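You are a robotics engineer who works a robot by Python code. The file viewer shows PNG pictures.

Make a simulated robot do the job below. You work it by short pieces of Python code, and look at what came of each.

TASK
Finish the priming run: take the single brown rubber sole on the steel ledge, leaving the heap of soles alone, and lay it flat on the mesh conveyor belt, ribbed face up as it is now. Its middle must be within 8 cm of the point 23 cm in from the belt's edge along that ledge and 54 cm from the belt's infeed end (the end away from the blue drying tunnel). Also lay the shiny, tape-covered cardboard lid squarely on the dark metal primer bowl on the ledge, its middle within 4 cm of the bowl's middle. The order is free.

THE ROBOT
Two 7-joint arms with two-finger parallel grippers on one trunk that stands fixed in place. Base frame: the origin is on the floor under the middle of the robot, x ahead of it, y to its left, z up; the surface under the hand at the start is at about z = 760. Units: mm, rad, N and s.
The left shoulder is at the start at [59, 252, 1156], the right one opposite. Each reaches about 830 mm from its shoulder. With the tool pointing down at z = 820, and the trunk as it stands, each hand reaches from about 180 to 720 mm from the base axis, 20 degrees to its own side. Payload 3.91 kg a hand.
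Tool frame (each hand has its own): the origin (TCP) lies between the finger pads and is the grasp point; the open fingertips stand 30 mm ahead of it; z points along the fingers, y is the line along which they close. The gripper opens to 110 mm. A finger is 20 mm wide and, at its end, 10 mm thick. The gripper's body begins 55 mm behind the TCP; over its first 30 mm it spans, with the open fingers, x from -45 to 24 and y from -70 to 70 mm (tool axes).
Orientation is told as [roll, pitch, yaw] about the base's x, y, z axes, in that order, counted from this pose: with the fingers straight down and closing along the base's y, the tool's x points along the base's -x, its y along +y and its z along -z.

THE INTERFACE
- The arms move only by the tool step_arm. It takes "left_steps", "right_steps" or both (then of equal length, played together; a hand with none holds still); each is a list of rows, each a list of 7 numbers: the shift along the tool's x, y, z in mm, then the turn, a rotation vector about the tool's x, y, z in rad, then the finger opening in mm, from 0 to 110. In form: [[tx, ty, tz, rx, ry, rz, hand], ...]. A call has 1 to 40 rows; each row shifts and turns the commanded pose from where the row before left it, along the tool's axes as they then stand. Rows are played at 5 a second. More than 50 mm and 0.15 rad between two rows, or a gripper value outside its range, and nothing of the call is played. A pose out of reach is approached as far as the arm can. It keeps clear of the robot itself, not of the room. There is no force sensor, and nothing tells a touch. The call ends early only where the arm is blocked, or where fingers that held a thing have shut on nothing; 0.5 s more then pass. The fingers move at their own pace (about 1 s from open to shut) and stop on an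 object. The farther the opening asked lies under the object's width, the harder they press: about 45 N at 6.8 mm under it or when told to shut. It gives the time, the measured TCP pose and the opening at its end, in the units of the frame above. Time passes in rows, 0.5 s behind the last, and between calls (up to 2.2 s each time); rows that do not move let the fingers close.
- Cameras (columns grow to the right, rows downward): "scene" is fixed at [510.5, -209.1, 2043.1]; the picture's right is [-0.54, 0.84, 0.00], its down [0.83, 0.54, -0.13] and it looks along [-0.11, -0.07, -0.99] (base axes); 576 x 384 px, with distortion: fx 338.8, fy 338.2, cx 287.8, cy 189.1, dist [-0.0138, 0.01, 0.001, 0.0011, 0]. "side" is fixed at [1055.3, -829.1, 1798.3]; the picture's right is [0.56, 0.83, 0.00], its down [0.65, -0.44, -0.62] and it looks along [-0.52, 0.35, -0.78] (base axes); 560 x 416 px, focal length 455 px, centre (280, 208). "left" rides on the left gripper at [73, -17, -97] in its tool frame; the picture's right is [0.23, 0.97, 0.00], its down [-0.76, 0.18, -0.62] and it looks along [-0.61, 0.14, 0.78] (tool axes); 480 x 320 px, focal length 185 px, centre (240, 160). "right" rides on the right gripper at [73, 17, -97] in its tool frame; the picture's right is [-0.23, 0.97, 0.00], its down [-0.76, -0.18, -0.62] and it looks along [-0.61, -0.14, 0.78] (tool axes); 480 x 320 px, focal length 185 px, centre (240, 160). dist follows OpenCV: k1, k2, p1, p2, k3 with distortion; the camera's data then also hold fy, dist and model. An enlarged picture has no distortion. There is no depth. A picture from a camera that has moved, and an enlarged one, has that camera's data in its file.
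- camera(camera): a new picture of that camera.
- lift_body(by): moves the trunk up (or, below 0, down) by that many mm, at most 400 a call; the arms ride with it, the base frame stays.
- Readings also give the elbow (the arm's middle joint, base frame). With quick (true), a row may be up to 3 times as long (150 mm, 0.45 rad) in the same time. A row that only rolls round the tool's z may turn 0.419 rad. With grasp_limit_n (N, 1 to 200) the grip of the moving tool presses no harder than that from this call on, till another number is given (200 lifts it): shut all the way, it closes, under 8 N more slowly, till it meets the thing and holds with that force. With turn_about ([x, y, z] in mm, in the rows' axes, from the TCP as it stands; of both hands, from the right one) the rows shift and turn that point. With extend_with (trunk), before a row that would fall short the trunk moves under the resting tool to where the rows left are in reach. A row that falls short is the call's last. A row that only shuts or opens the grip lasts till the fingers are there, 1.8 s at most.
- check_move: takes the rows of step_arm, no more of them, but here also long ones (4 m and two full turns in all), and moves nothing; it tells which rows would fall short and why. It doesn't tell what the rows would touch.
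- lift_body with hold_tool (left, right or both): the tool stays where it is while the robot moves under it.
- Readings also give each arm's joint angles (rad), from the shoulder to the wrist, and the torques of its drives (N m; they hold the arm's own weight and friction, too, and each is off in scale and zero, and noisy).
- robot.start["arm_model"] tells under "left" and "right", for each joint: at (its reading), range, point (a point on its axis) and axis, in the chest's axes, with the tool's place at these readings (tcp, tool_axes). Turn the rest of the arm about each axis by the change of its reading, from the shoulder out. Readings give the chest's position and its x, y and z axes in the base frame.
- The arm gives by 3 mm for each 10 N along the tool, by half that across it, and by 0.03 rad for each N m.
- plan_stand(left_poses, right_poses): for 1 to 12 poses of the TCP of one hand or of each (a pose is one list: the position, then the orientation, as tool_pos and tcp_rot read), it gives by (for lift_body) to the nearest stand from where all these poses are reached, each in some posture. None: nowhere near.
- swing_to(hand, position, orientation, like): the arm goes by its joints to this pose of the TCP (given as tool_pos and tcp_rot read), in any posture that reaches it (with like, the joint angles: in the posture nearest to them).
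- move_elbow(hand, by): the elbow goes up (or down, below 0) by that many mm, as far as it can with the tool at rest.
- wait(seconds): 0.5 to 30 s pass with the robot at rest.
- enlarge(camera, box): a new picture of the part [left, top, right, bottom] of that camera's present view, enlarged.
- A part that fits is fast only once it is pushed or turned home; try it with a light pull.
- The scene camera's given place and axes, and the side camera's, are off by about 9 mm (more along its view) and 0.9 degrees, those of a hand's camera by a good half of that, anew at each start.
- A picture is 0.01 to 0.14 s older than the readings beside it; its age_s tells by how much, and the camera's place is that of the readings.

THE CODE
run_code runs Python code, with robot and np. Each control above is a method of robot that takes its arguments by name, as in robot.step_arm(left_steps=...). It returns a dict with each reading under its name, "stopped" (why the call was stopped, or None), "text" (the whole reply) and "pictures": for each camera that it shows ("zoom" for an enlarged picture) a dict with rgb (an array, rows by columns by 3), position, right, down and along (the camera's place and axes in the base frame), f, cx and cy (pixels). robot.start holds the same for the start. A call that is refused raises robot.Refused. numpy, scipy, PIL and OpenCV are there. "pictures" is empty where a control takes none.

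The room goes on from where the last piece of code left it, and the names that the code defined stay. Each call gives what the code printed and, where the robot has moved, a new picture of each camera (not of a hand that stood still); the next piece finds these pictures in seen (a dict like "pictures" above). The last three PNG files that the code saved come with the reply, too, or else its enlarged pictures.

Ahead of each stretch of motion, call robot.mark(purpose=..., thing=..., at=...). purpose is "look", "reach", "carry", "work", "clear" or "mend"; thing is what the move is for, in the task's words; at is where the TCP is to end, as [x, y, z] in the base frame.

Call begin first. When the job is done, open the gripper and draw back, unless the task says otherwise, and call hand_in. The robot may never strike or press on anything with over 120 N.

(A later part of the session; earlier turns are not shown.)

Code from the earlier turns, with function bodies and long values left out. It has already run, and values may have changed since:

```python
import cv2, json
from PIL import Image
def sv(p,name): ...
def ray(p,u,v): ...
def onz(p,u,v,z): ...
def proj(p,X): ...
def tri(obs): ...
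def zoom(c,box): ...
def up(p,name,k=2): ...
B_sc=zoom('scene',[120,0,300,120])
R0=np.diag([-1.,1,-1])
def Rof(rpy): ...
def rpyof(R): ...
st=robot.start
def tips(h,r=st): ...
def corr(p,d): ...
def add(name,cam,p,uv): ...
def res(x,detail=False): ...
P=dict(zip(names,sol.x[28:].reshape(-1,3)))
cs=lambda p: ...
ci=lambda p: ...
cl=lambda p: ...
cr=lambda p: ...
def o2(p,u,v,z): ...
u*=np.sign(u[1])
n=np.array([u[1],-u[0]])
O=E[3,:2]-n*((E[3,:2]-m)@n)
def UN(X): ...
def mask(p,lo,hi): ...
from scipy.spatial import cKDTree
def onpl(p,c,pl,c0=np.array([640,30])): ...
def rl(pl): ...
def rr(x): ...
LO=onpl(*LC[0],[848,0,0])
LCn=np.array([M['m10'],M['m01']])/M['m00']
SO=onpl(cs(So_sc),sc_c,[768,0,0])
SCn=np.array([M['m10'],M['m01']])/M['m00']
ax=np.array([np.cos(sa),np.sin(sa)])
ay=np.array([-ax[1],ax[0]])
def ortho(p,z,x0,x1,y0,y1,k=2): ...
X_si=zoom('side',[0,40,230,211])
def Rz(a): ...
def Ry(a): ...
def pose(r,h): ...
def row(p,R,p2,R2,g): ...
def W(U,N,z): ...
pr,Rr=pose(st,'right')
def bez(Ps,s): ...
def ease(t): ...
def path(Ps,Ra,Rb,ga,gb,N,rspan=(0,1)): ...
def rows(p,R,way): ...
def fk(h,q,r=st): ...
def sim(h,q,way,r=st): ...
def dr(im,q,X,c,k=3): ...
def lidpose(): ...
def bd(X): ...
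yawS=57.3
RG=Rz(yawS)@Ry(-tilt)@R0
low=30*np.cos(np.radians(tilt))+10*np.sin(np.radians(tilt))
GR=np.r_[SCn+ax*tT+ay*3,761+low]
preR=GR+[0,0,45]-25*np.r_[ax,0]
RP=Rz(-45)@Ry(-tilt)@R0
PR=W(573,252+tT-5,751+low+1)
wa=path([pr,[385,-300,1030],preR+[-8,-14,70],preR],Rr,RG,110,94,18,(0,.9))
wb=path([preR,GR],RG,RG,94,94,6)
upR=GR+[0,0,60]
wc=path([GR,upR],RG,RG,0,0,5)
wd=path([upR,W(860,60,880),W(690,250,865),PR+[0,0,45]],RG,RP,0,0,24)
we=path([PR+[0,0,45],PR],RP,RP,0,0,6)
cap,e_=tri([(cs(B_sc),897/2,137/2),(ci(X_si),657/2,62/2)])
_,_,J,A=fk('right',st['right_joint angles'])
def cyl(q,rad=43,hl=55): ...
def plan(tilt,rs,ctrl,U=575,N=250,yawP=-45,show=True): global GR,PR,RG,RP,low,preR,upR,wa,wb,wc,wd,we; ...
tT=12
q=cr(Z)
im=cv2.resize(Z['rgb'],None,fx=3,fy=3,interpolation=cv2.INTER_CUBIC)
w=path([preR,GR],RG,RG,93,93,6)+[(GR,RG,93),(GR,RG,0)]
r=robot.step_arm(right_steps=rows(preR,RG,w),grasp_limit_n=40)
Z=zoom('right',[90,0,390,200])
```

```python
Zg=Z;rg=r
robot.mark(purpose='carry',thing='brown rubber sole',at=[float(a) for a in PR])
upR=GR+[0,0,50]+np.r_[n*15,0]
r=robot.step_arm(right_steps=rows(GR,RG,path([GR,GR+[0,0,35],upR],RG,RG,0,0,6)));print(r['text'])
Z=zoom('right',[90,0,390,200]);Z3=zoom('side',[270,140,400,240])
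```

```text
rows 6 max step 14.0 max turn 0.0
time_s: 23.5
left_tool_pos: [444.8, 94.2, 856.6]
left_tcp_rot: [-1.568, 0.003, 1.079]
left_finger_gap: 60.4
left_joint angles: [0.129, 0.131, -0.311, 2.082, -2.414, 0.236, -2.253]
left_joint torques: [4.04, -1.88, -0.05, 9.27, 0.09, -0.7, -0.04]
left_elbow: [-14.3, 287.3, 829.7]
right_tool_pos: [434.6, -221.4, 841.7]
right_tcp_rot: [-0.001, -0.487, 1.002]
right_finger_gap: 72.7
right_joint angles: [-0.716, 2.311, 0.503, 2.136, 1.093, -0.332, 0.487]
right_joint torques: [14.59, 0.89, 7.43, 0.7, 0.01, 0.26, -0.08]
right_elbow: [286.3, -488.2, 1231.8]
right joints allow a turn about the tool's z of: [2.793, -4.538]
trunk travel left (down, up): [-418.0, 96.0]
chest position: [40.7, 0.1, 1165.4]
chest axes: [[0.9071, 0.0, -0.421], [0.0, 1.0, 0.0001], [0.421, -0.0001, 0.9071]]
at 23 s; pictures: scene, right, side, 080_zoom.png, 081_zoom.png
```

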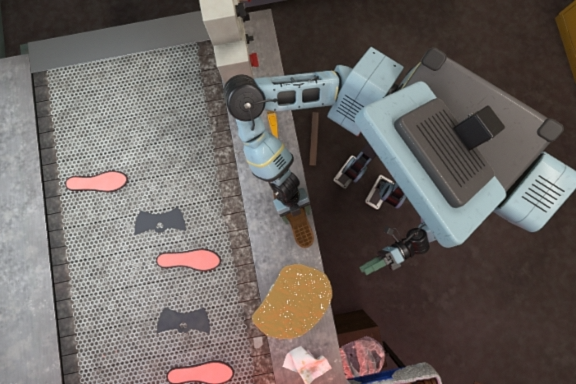

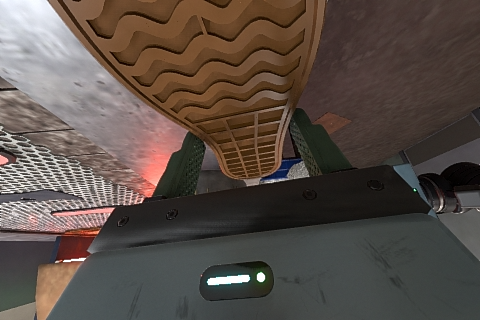

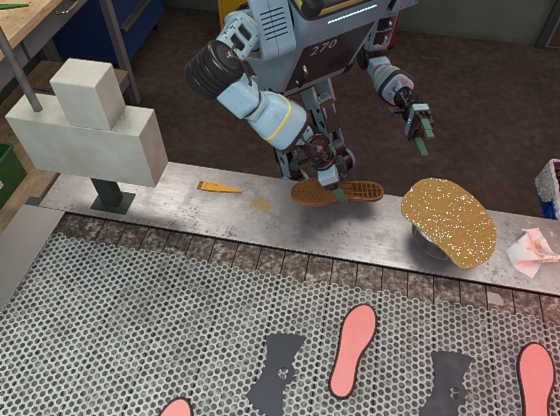

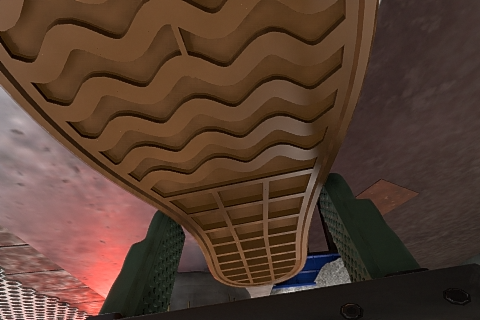

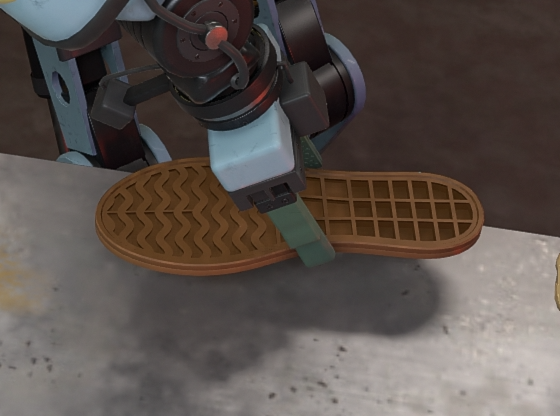

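```python
PR=W(570,253+tT-4,783.5)
hov=PR+[0,0,75]
wd=path([upR,W(820,0,865),W(650,210,865),hov],RG,RP,0,0,24)
sm=sim('right',r['right_joint angles'],wd,r)
print('elbow clearance',min(round(cyl(q,47,57)) for q,e,w_ in sm[::2]))
Sl=(SO[::10]-GR)@RG;lidnow=cKDTree(LO[:,:2]-LCn+[692,-55])
cl_=min(lidnow.query((Sl@R.T+p)[:,:2])[0].min() for p,R,g in wd);print('lid clearance',cl_)
rw=rows(upR,RG,wd);c=robot.check_move(right_steps=rw)['text'];print(c)
if c.startswith('every') and cl_>30 and min(cyl(q,47,57) for q,e,w_ in sm[::2])>50:
    robot.mark(purpose='carry',thing='brown rubber sole',at=[float(a) for a in PR])
    r=robot.step_arm(right_steps=rw);print(r['text']);print(hov,UN(r['right_elbow']))
    print(robot.check_move(right_steps=rows(hov,RP,path([hov,PR-[0,0,3]],RP,RP,0,0,8)))['text'])
    Z=zoom('right',[90,0,390,200]);Z2=zoom('scene',[50,110,260,250]);Z3=zoom('side',[110,230,330,416])
```

```text
elbow clearance 79
lid clearance 53.15872348463398
rows 24 max step 39.7 max turn 0.117
every row is in reach
time_s: 28.4
left_tool_pos: [444.5, 94.1, 857.2]
left_tcp_rot: [-1.568, 0.003, 1.079]
left_finger_gap: 60.4
left_joint angles: [0.129, 0.131, -0.311, 2.082, -2.414, 0.236, -2.253]
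left_joint torques: [3.78, -0.82, -0.13, 9.16, 0.23, -0.8, 0.0]
left_elbow: [-14.8, 286.9, 832.5]
right_tool_pos: [549.8, -738.0, 858.5]
right_tcp_rot: [0.0, -0.491, -0.782]
right_finger_gap: 72.7
right_joint angles: [-0.977, 2.142, 0.503, 0.778, 2.149, -0.585, 0.45]
right_joint torques: [15.98, 1.36, 4.32, -5.25, -0.06, 0.38, -0.07]
right_elbow: [251.0, -523.4, 1160.3]
right joints allow a turn about the tool's z of: [2.793, -3.491]
trunk travel left (down, up): [-418.0, 96.0]
chest position: [40.6, 0.0, 1165.7]
chest axes: [[0.9073, 0.0001, -0.4205], [0.0, 1.0, 0.0001], [0.4205, -0.0001, 0.9073]]
[ 549.226 -738.411  858.5  ] [[ 510.559 -101.816]]
rows 8 max step 14.9 max turn 0.0
right hand would fall short: row 6, 7 (row 6: joint 1, 5 at its end (1 is at the shoulder); short by 10.0 mm and 0.0 rad; another posture of the arm reaches the last pose; with extend_with the robot looks for a place from which the rows are in reach)
at 28 s; pictures: scene, right, side, 086_zoom.png, 087_zoom.png, 088_zoom.png
```

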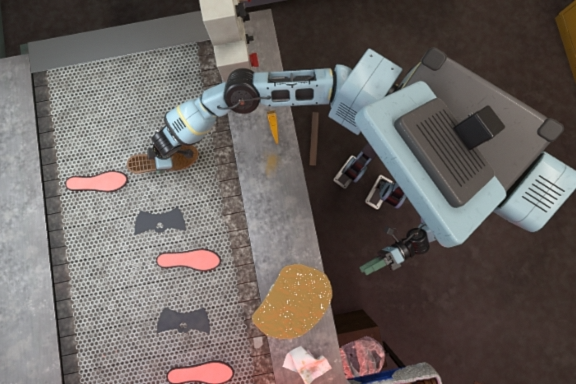

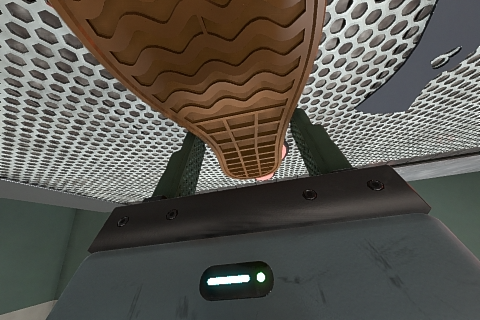

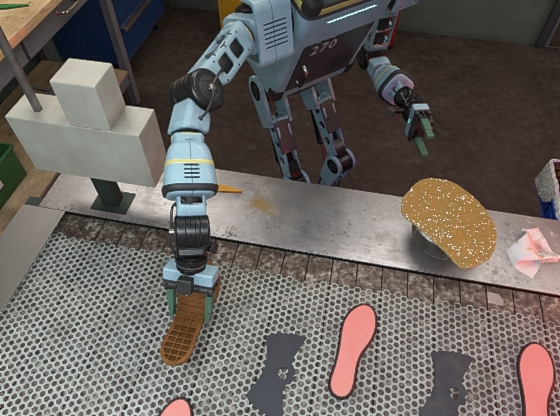

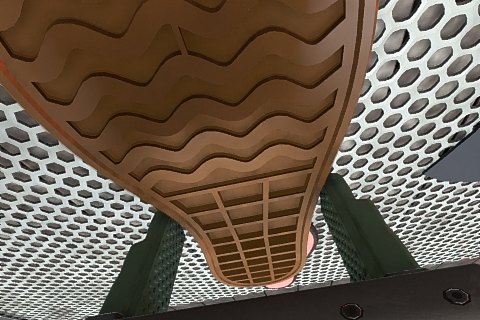

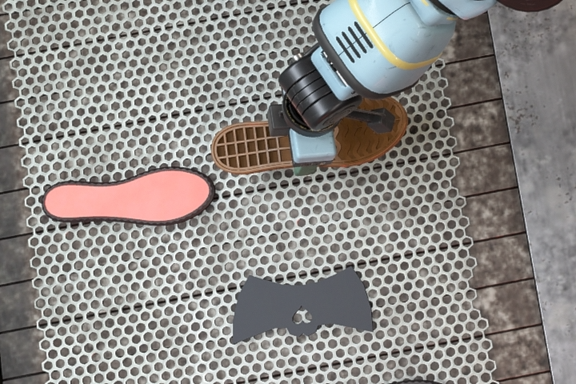

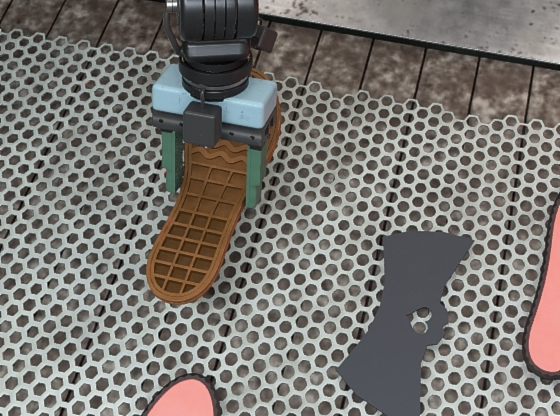

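```python
H1=zoom('right',[0,0,480,320]);rh=r
r=robot.lift_body(by=-50);print(r['text']);print(UN(r['right_elbow']))
H2=zoom('right',[0,0,480,320])
g=lambda p:cv2.cvtColor(p['rgb'],cv2.COLOR_RGB2GRAY).astype(np.float32)
for nm,(x0,x1,y0,y1) in dict(l=(5,70,70,140),r=(335,400,5,50)).items():
    uu,vv=np.meshgrid(np.arange(x0,x1),np.arange(y0,y1));c=np.c_[uu.ravel(),vv.ravel()]+.5;a=g(H2)[vv,uu].ravel();sc=[]
    for z in np.arange(738,764,.5):
        uv=(proj(cr(H1),onpl(cr(H2),c,[z,0,0]))-.5).astype(np.float32).reshape(*uu.shape,2)
        sc.append((round(np.corrcoef(a,cv2.remap(g(H1),uv[...,0],uv[...,1],cv2.INTER_LINEAR).ravel())[0,1],3),z))
    print(nm,sorted(sc)[-3:])
```

```text
time_s: 29.6
left_tool_pos: [443.8, 94.4, 807.7]
left_tcp_rot: [-1.574, -0.001, 1.08]
left_finger_gap: 60.4
left_joint angles: [0.18, 0.148, -0.325, 2.115, -2.464, 0.22, -2.21]
left_joint torques: [3.22, -0.97, -0.68, 8.82, 0.29, -0.9, 0.04]
left_elbow: [-12.9, 288.7, 782.2]
right_tool_pos: [549.4, -739.5, 809.4]
right_tcp_rot: [-0.001, -0.491, -0.786]
right_finger_gap: 72.7
right_joint angles: [-0.894, 2.053, 0.661, 0.859, 1.902, -0.632, 0.552]
right_joint torques: [14.55, 1.36, 5.85, -4.6, -0.02, 0.3, -0.13]
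right_elbow: [241.0, -538.3, 1108.5]
trunk travel left (down, up): [-368.0, 146.0]
chest position: [53.3, 0.9, 1112.7]
chest axes: [[0.8702, -0.0001, -0.4927], [0.0, 1.0, -0.0001], [0.4927, 0.0001, 0.8702]]
[[492.958 -98.322]]
l [(np.float64(0.888), np.float64(759.0)), (np.float64(0.891), np.float64(760.0)), (np.float64(0.898), np.float64(759.5))]
r [(np.float64(0.134), np.float64(755.0)), (np.float64(0.136), np.float64(755.5)), (np.float64(0.136), np.float64(756.0))]
at 30 s; pictures: scene, right, left, side, 090_zoom.png, 092_zoom.png
```

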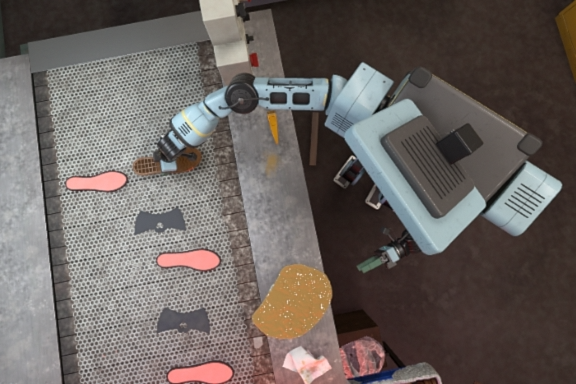

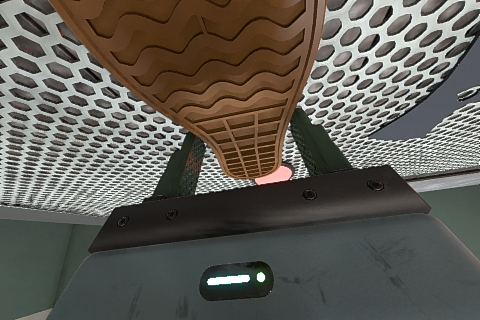

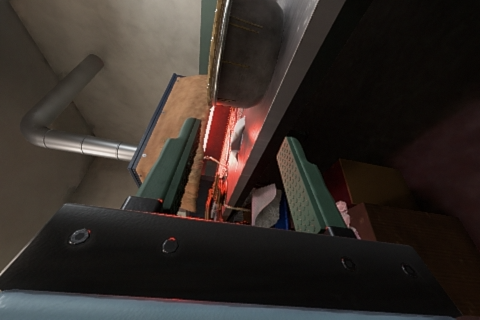

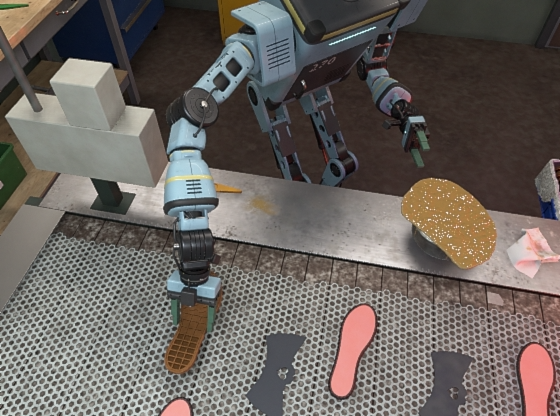

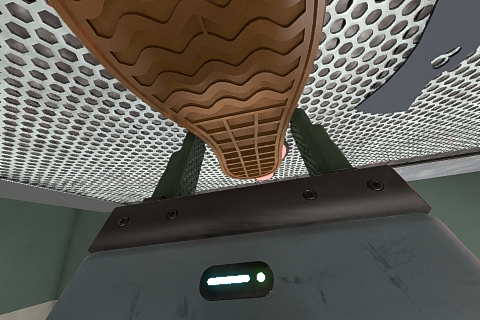

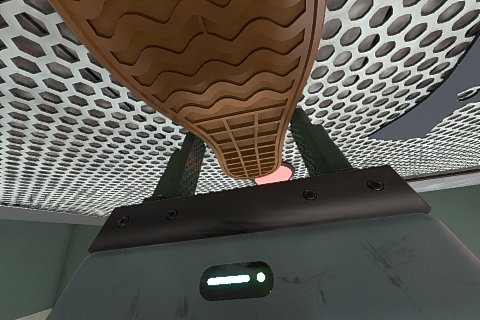

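```python
Zs=zoom('scene',[110,110,230,190]);Zs2=zoom('scene',[110,160,230,240])
def orth(p,z,U0,U1,N0,N1):
    Ug,Ng=np.meshgrid(np.arange(U0,U1,.5),np.arange(N0,N1,.5));X=np.c_[O+np.outer(Ug.ravel(),u)+np.outer(Ng.ravel(),n),np.full(Ug.size,z)]
    uv=(proj(p,X)-.5).astype(np.float32).reshape(*Ug.shape,2);return cv2.remap(g(p),uv[...,0],uv[...,1],cv2.INTER_LINEAR),uv
for hn,H in(('H1',H1),('H2',H2)):
  for nm,ref,box,poly in(('l',Zs,(380,540,170,360),[(2,2),(35,2),(80,70),(160,130),(140,150),(2,130)]),('r',Zs2,(610,735,170,360),[(335,2),(415,2),(385,85),(350,110),(340,130),(315,100)])):
    ref_,_=orth(cs(ref),752,box[0]-14,box[1]+14,box[2]-14,box[3]+14);mk=np.zeros((320,480),np.uint8);cv2.fillPoly(mk,[np.array(poly)],1);sc=[]
    for z in np.arange(742,764,1.):
        t,uv=orth(cr(H),z,*box);m_=cv2.remap(mk,uv[...,0],uv[...,1],cv2.INTER_NEAREST)
        cc=cv2.matchTemplate(ref_,t,cv2.TM_CCOEFF_NORMED,mask=m_);_,mx,_,loc=cv2.minMaxLoc(np.nan_to_num(cc,posinf=0));sc.append((round(mx,3),float(z),(loc[0]/2-14,loc[1]/2-14)))
    print(hn,nm,sorted(sc)[-3:])
p0,Rn=pose(r,'right')
print(robot.check_move(right_steps=rows(p0,RP,path([p0,p0-[0,0,30]],RP,RP,0,0,6)))['text'],cyl(r['right_joint angles'],47,57))
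```

```text
H1 l [(0.66, 749.0, (-12.0, 7.5)), (0.676, 750.0, (-13.0, 8.5)), (0.678, 751.0, (-14.0, 9.5))]
H1 r [(0.9, 749.0, (2.0, -2.0)), (0.905, 751.0, (3.5, 0.0)), (0.911, 750.0, (3.0, -1.0))]
H2 l [(0.48, 754.0, (-14.0, 9.5)), (0.486, 752.0, (-12.0, 7.5)), (0.493, 753.0, (-13.0, 8.5))]
H2 r [(0.882, 751.0, (2.5, -2.5)), (0.896, 752.0, (3.5, -1.5)), (0.897, 753.0, (4.0, -0.5))]
rows 6 max step 7.5 max turn 0.0
every row is in reach 40.46139221467431
at 30 s; pictures: scene, side, 094_zoom.png, 095_zoom.png
```

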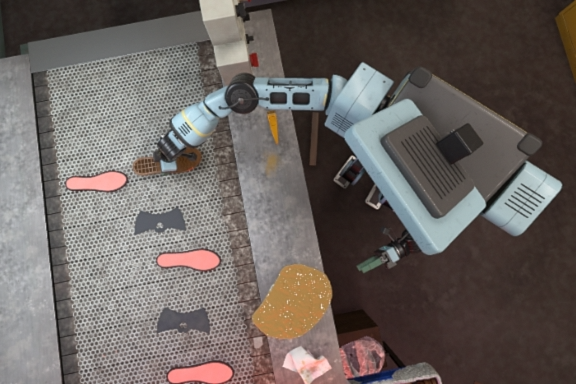

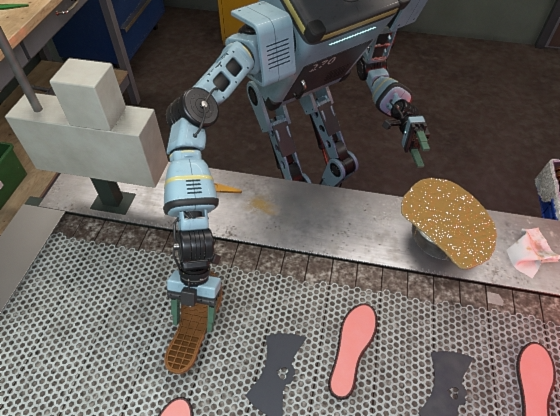

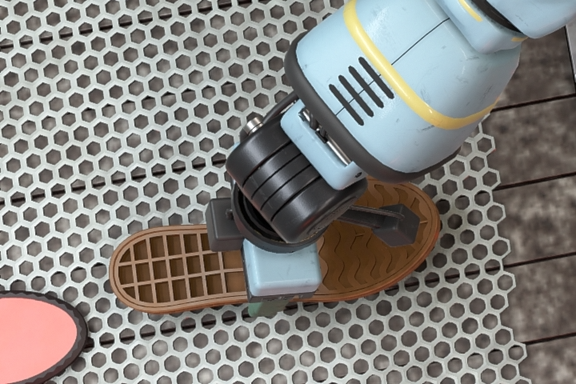

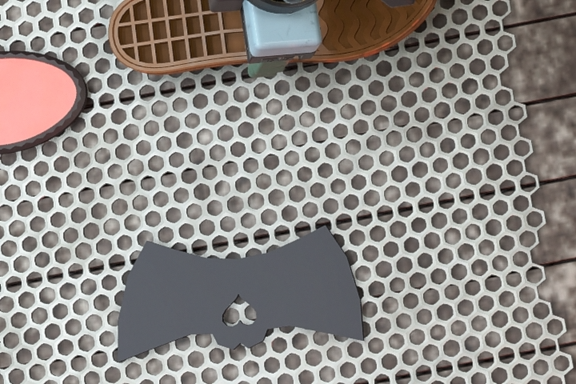

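```python
PR=p0-[0,0,26];we=path([p0,PR],RP,RP,0,0,6)
cc=[round(cyl(q,47,57)) for q,e,w_ in sim('right',r['right_joint angles'],we,r)];print(cc)
if min(cc)>20:
    r=robot.step_arm(right_steps=rows(p0,RP,we));print(r['text']);print(PR,UN(r['right_elbow']),cyl(r['right_joint angles'],47,57))
    Z=zoom('right',[90,0,390,200]);Z3=zoom('side',[130,270,280,381])
    for d in([0,0,90],np.r_[u*40-n*20,90],np.r_[u*60-n*10,110]):
        w=path([PR,PR+[0,0,50],PR+d],RP,RP,100,100,8)
        print(d,[round(cyl(q,47,57)) for q,e,w_ in sim('right',r['right_joint angles'],w,r)])
```

```text
[41, 42, 43, 45, 47, 48]
rows 6 max step 6.5 max turn 0.0
time_s: 31.0
left_tool_pos: [444.3, 95.1, 806.4]
left_tcp_rot: [-1.573, -0.002, 1.079]
left_finger_gap: 60.4
left_joint angles: [0.178, 0.148, -0.325, 2.114, -2.464, 0.218, -2.21]
left_joint torques: [3.25, -1.06, -0.07, 8.91, 0.26, -0.87, -0.01]
left_elbow: [-12.9, 288.7, 782.2]
right_tool_pos: [548.6, -737.6, 783.3]
right_tcp_rot: [0.001, -0.487, -0.784]
right_finger_gap: 72.7
right_joint angles: [-0.997, 2.082, 0.695, 0.801, 1.96, -0.588, 0.518]
right_joint torques: [13.82, -0.19, 5.21, -3.9, -0.01, 0.24, -0.18]
right_elbow: [253.6, -532.8, 1092.6]
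right joints allow a turn about the tool's z of: [2.618, -3.491]
trunk travel left (down, up): [-368.0, 146.0]
chest position: [52.9, 0.8, 1112.9]
chest axes: [[0.8704, 0.0, -0.4923], [0.0, 1.0, 0.0], [0.4923, 0.0, 0.8704]]
[ 549.4 -739.5  783.4] [[505.765 -93.323]] 46.99961404181097
[0, 0, 90] [46, 43, 40, 38, 38, 39, 39, 40]
[14.212 42.403 90.   ] [46, 43, 41, 41, 45, 49, 53, 55]
[ 35.437  49.439 110.   ] [46, 43, 42, 45, 53, 62, 69, 72]
at 31 s; pictures: scene, right, side, 099_zoom.png, 100_zoom.png
```

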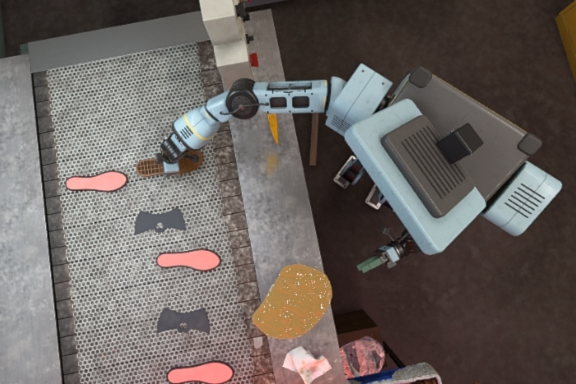

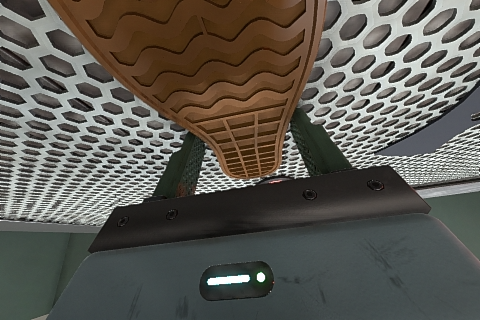

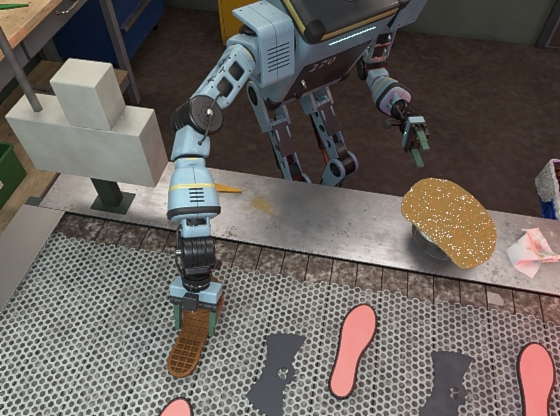

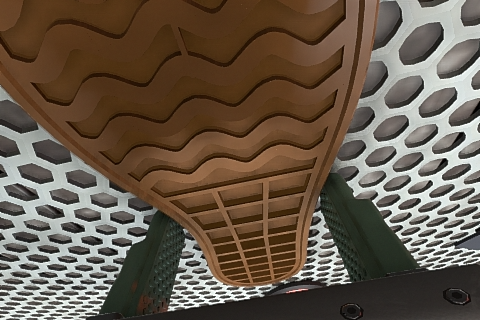

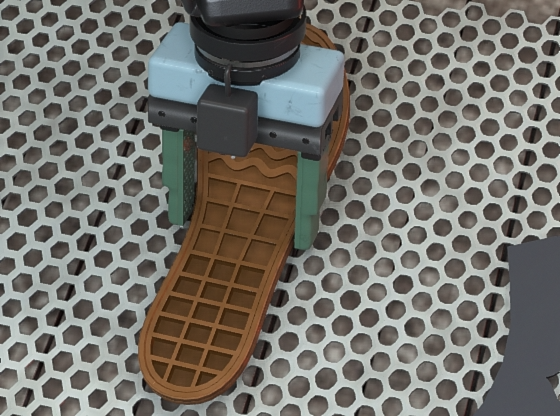

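```python
outR=PR+np.r_[u*80-n*25,130]
w=[(PR,RP,100)]+path([PR,PR+[0,0,70],outR],RP,RP,100,110,9)
rw=rows(PR,RP,w);c=robot.check_move(right_steps=rw)['text'];print(c,[round(cyl(q,47,57)) for q,e,w_ in sim('right',r['right_joint angles'],w,r)])
if c.startswith('every'):
    robot.mark(purpose='clear',thing='brown rubber sole',at=[float(a) for a in outR])
    r=robot.step_arm(right_steps=rw);print(r['text'])
    lidpose()
    Fa=zoom('scene',[110,120,230,200]);Fb=zoom('side',[120,260,290,386]);Fc=zoom('side',[380,150,530,290])
    up(Fa,'a.png');up(Fb,'b.png');up(Fc,'c.png',1)
```

```text
rows 10 max step 27.6 max turn 0.0
every row is in reach [48, 46, 43, 41, 44, 51, 61, 71, 77, 80]
time_s: 33.8
left_tool_pos: [444.4, 95.2, 806.2]
left_tcp_rot: [-1.573, -0.001, 1.079]
left_finger_gap: 60.4
left_joint angles: [0.178, 0.148, -0.325, 2.114, -2.464, 0.218, -2.21]
left_joint torques: [2.96, -1.61, -0.16, 9.0, 0.2, -0.8, 0.01]
left_elbow: [-12.9, 288.7, 782.2]
right_tool_pos: [588.1, -664.2, 912.4]
right_tcp_rot: [-0.002, -0.489, -0.778]
right_finger_gap: 109.5
right_joint angles: [-0.527, 2.094, 0.555, 1.122, 1.684, -0.852, 0.834]
right_joint torques: [15.13, 6.59, 7.35, -3.66, -0.1, 0.11, -0.15]
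right_elbow: [238.3, -532.4, 1175.1]
right joints allow a turn about the tool's z of: [2.618, -3.84]
trunk travel left (down, up): [-368.0, 146.0]
chest position: [53.0, 0.8, 1112.8]
chest axes: [[0.8703, 0.0, -0.4924], [0.0, 1.0, 0.0], [0.4924, 0.0, 0.8703]]
plane [848.012   0.002   0.016] centroid [691.43  -55.267] ((694.312744140625, -49.89215850830078), (280.41668701171875, 202.3889923095703), 1.4930614233016968)
at 34 s; pictures: scene, right, side, a.png, b.png, c.png
```

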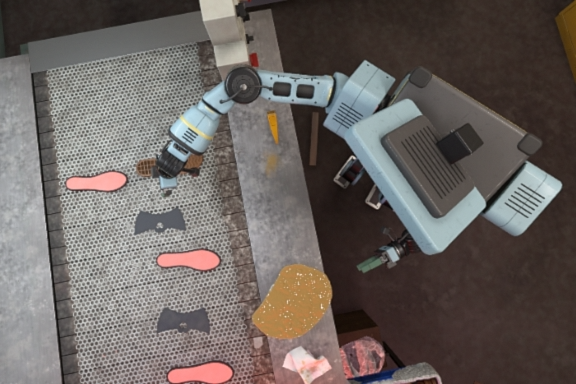

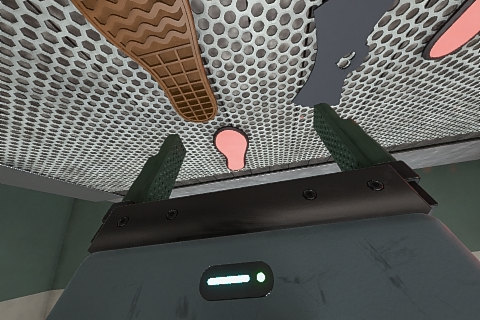

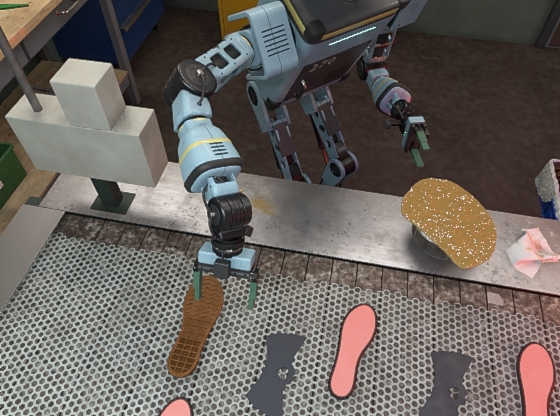

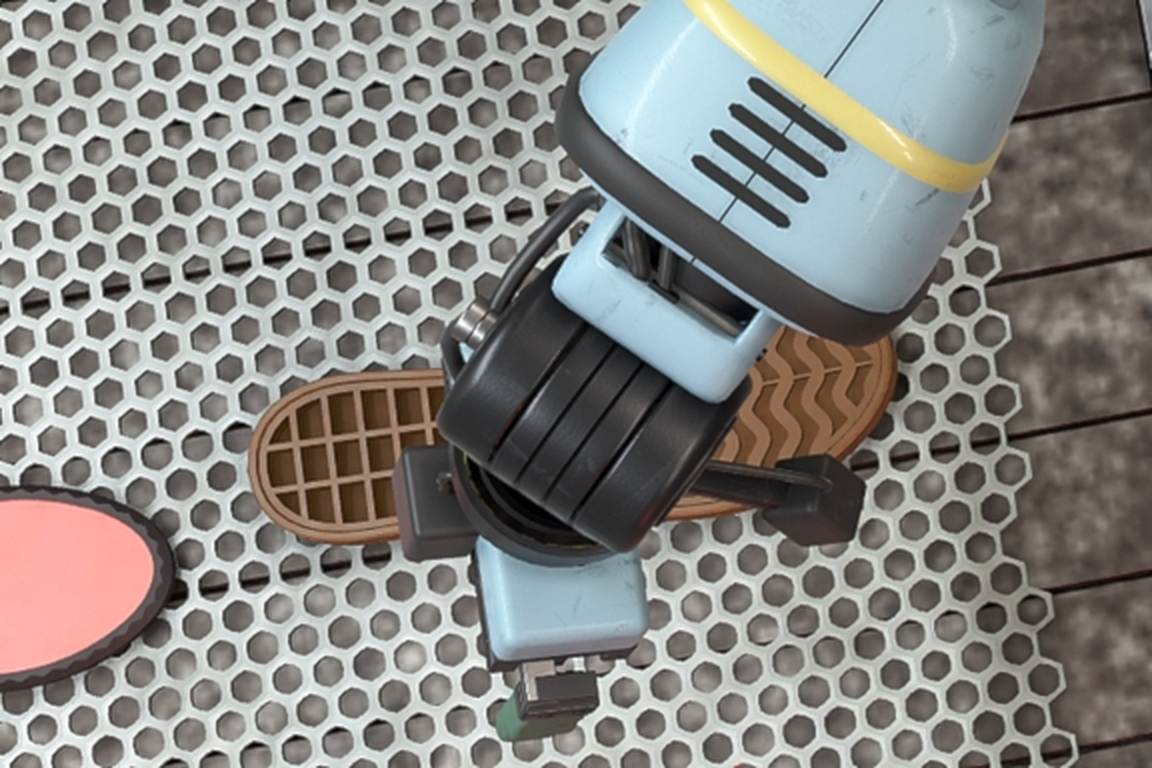

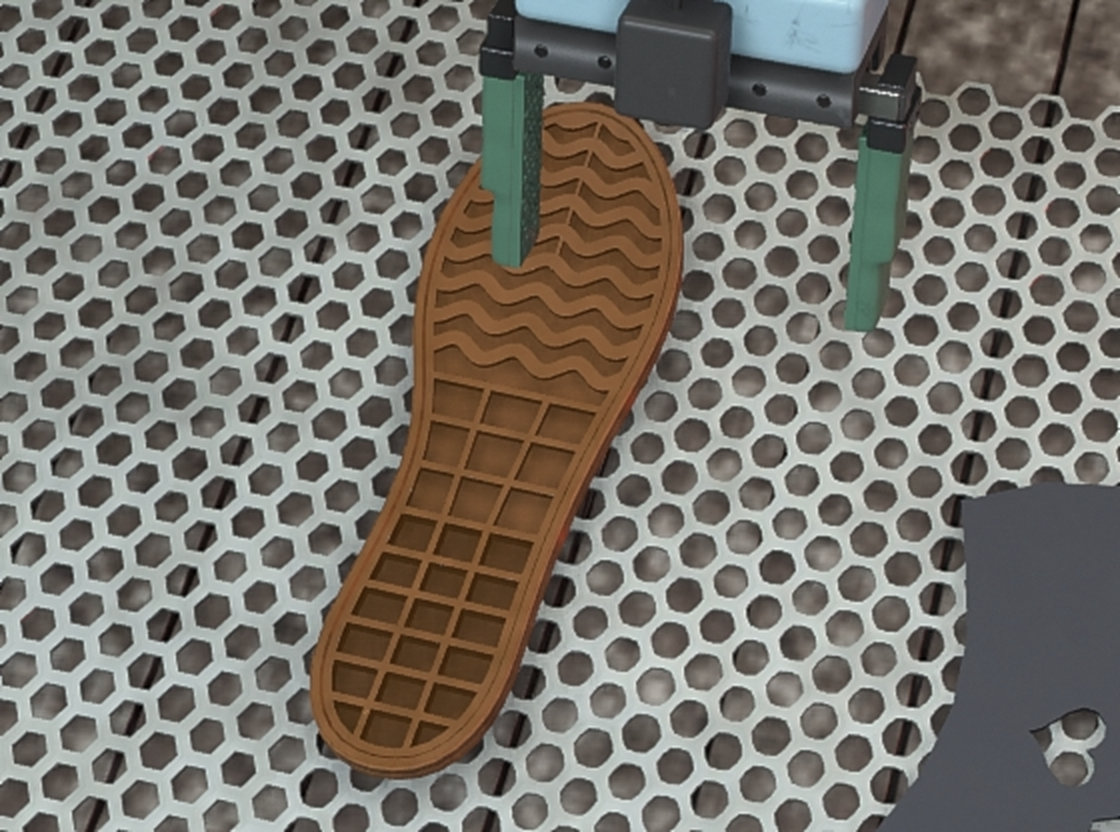

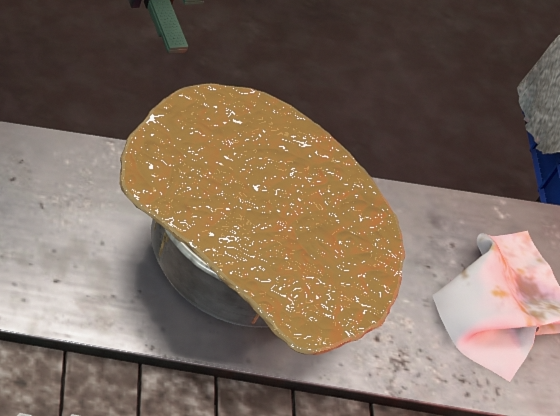

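```python
toe,e1=tri([(cs(Fa),879/2,362/2),(ci(Fb),599/2,122/2)]);heel,e2=tri([(cs(Fa),296/2,446/2),(ci(Fb),371/2,703/2)])
print(toe,e1,heel,e2)
mid=(o2(cs(Fa),897,360,761)+o2(cs(Fa),249,468,761))/2;print('sole middle along/in',UN(mid))
```

```text
[ 454.086 -649.128  759.227] [0.9, 0.9] [ 614.832 -823.768  761.565] [1.1, 1.1]
sole middle along/in [[565.121 255.287]]
at 34 s; pictures: none, as the robot has not moved
```

Request:
hand_in()

```text
Handed in.
```

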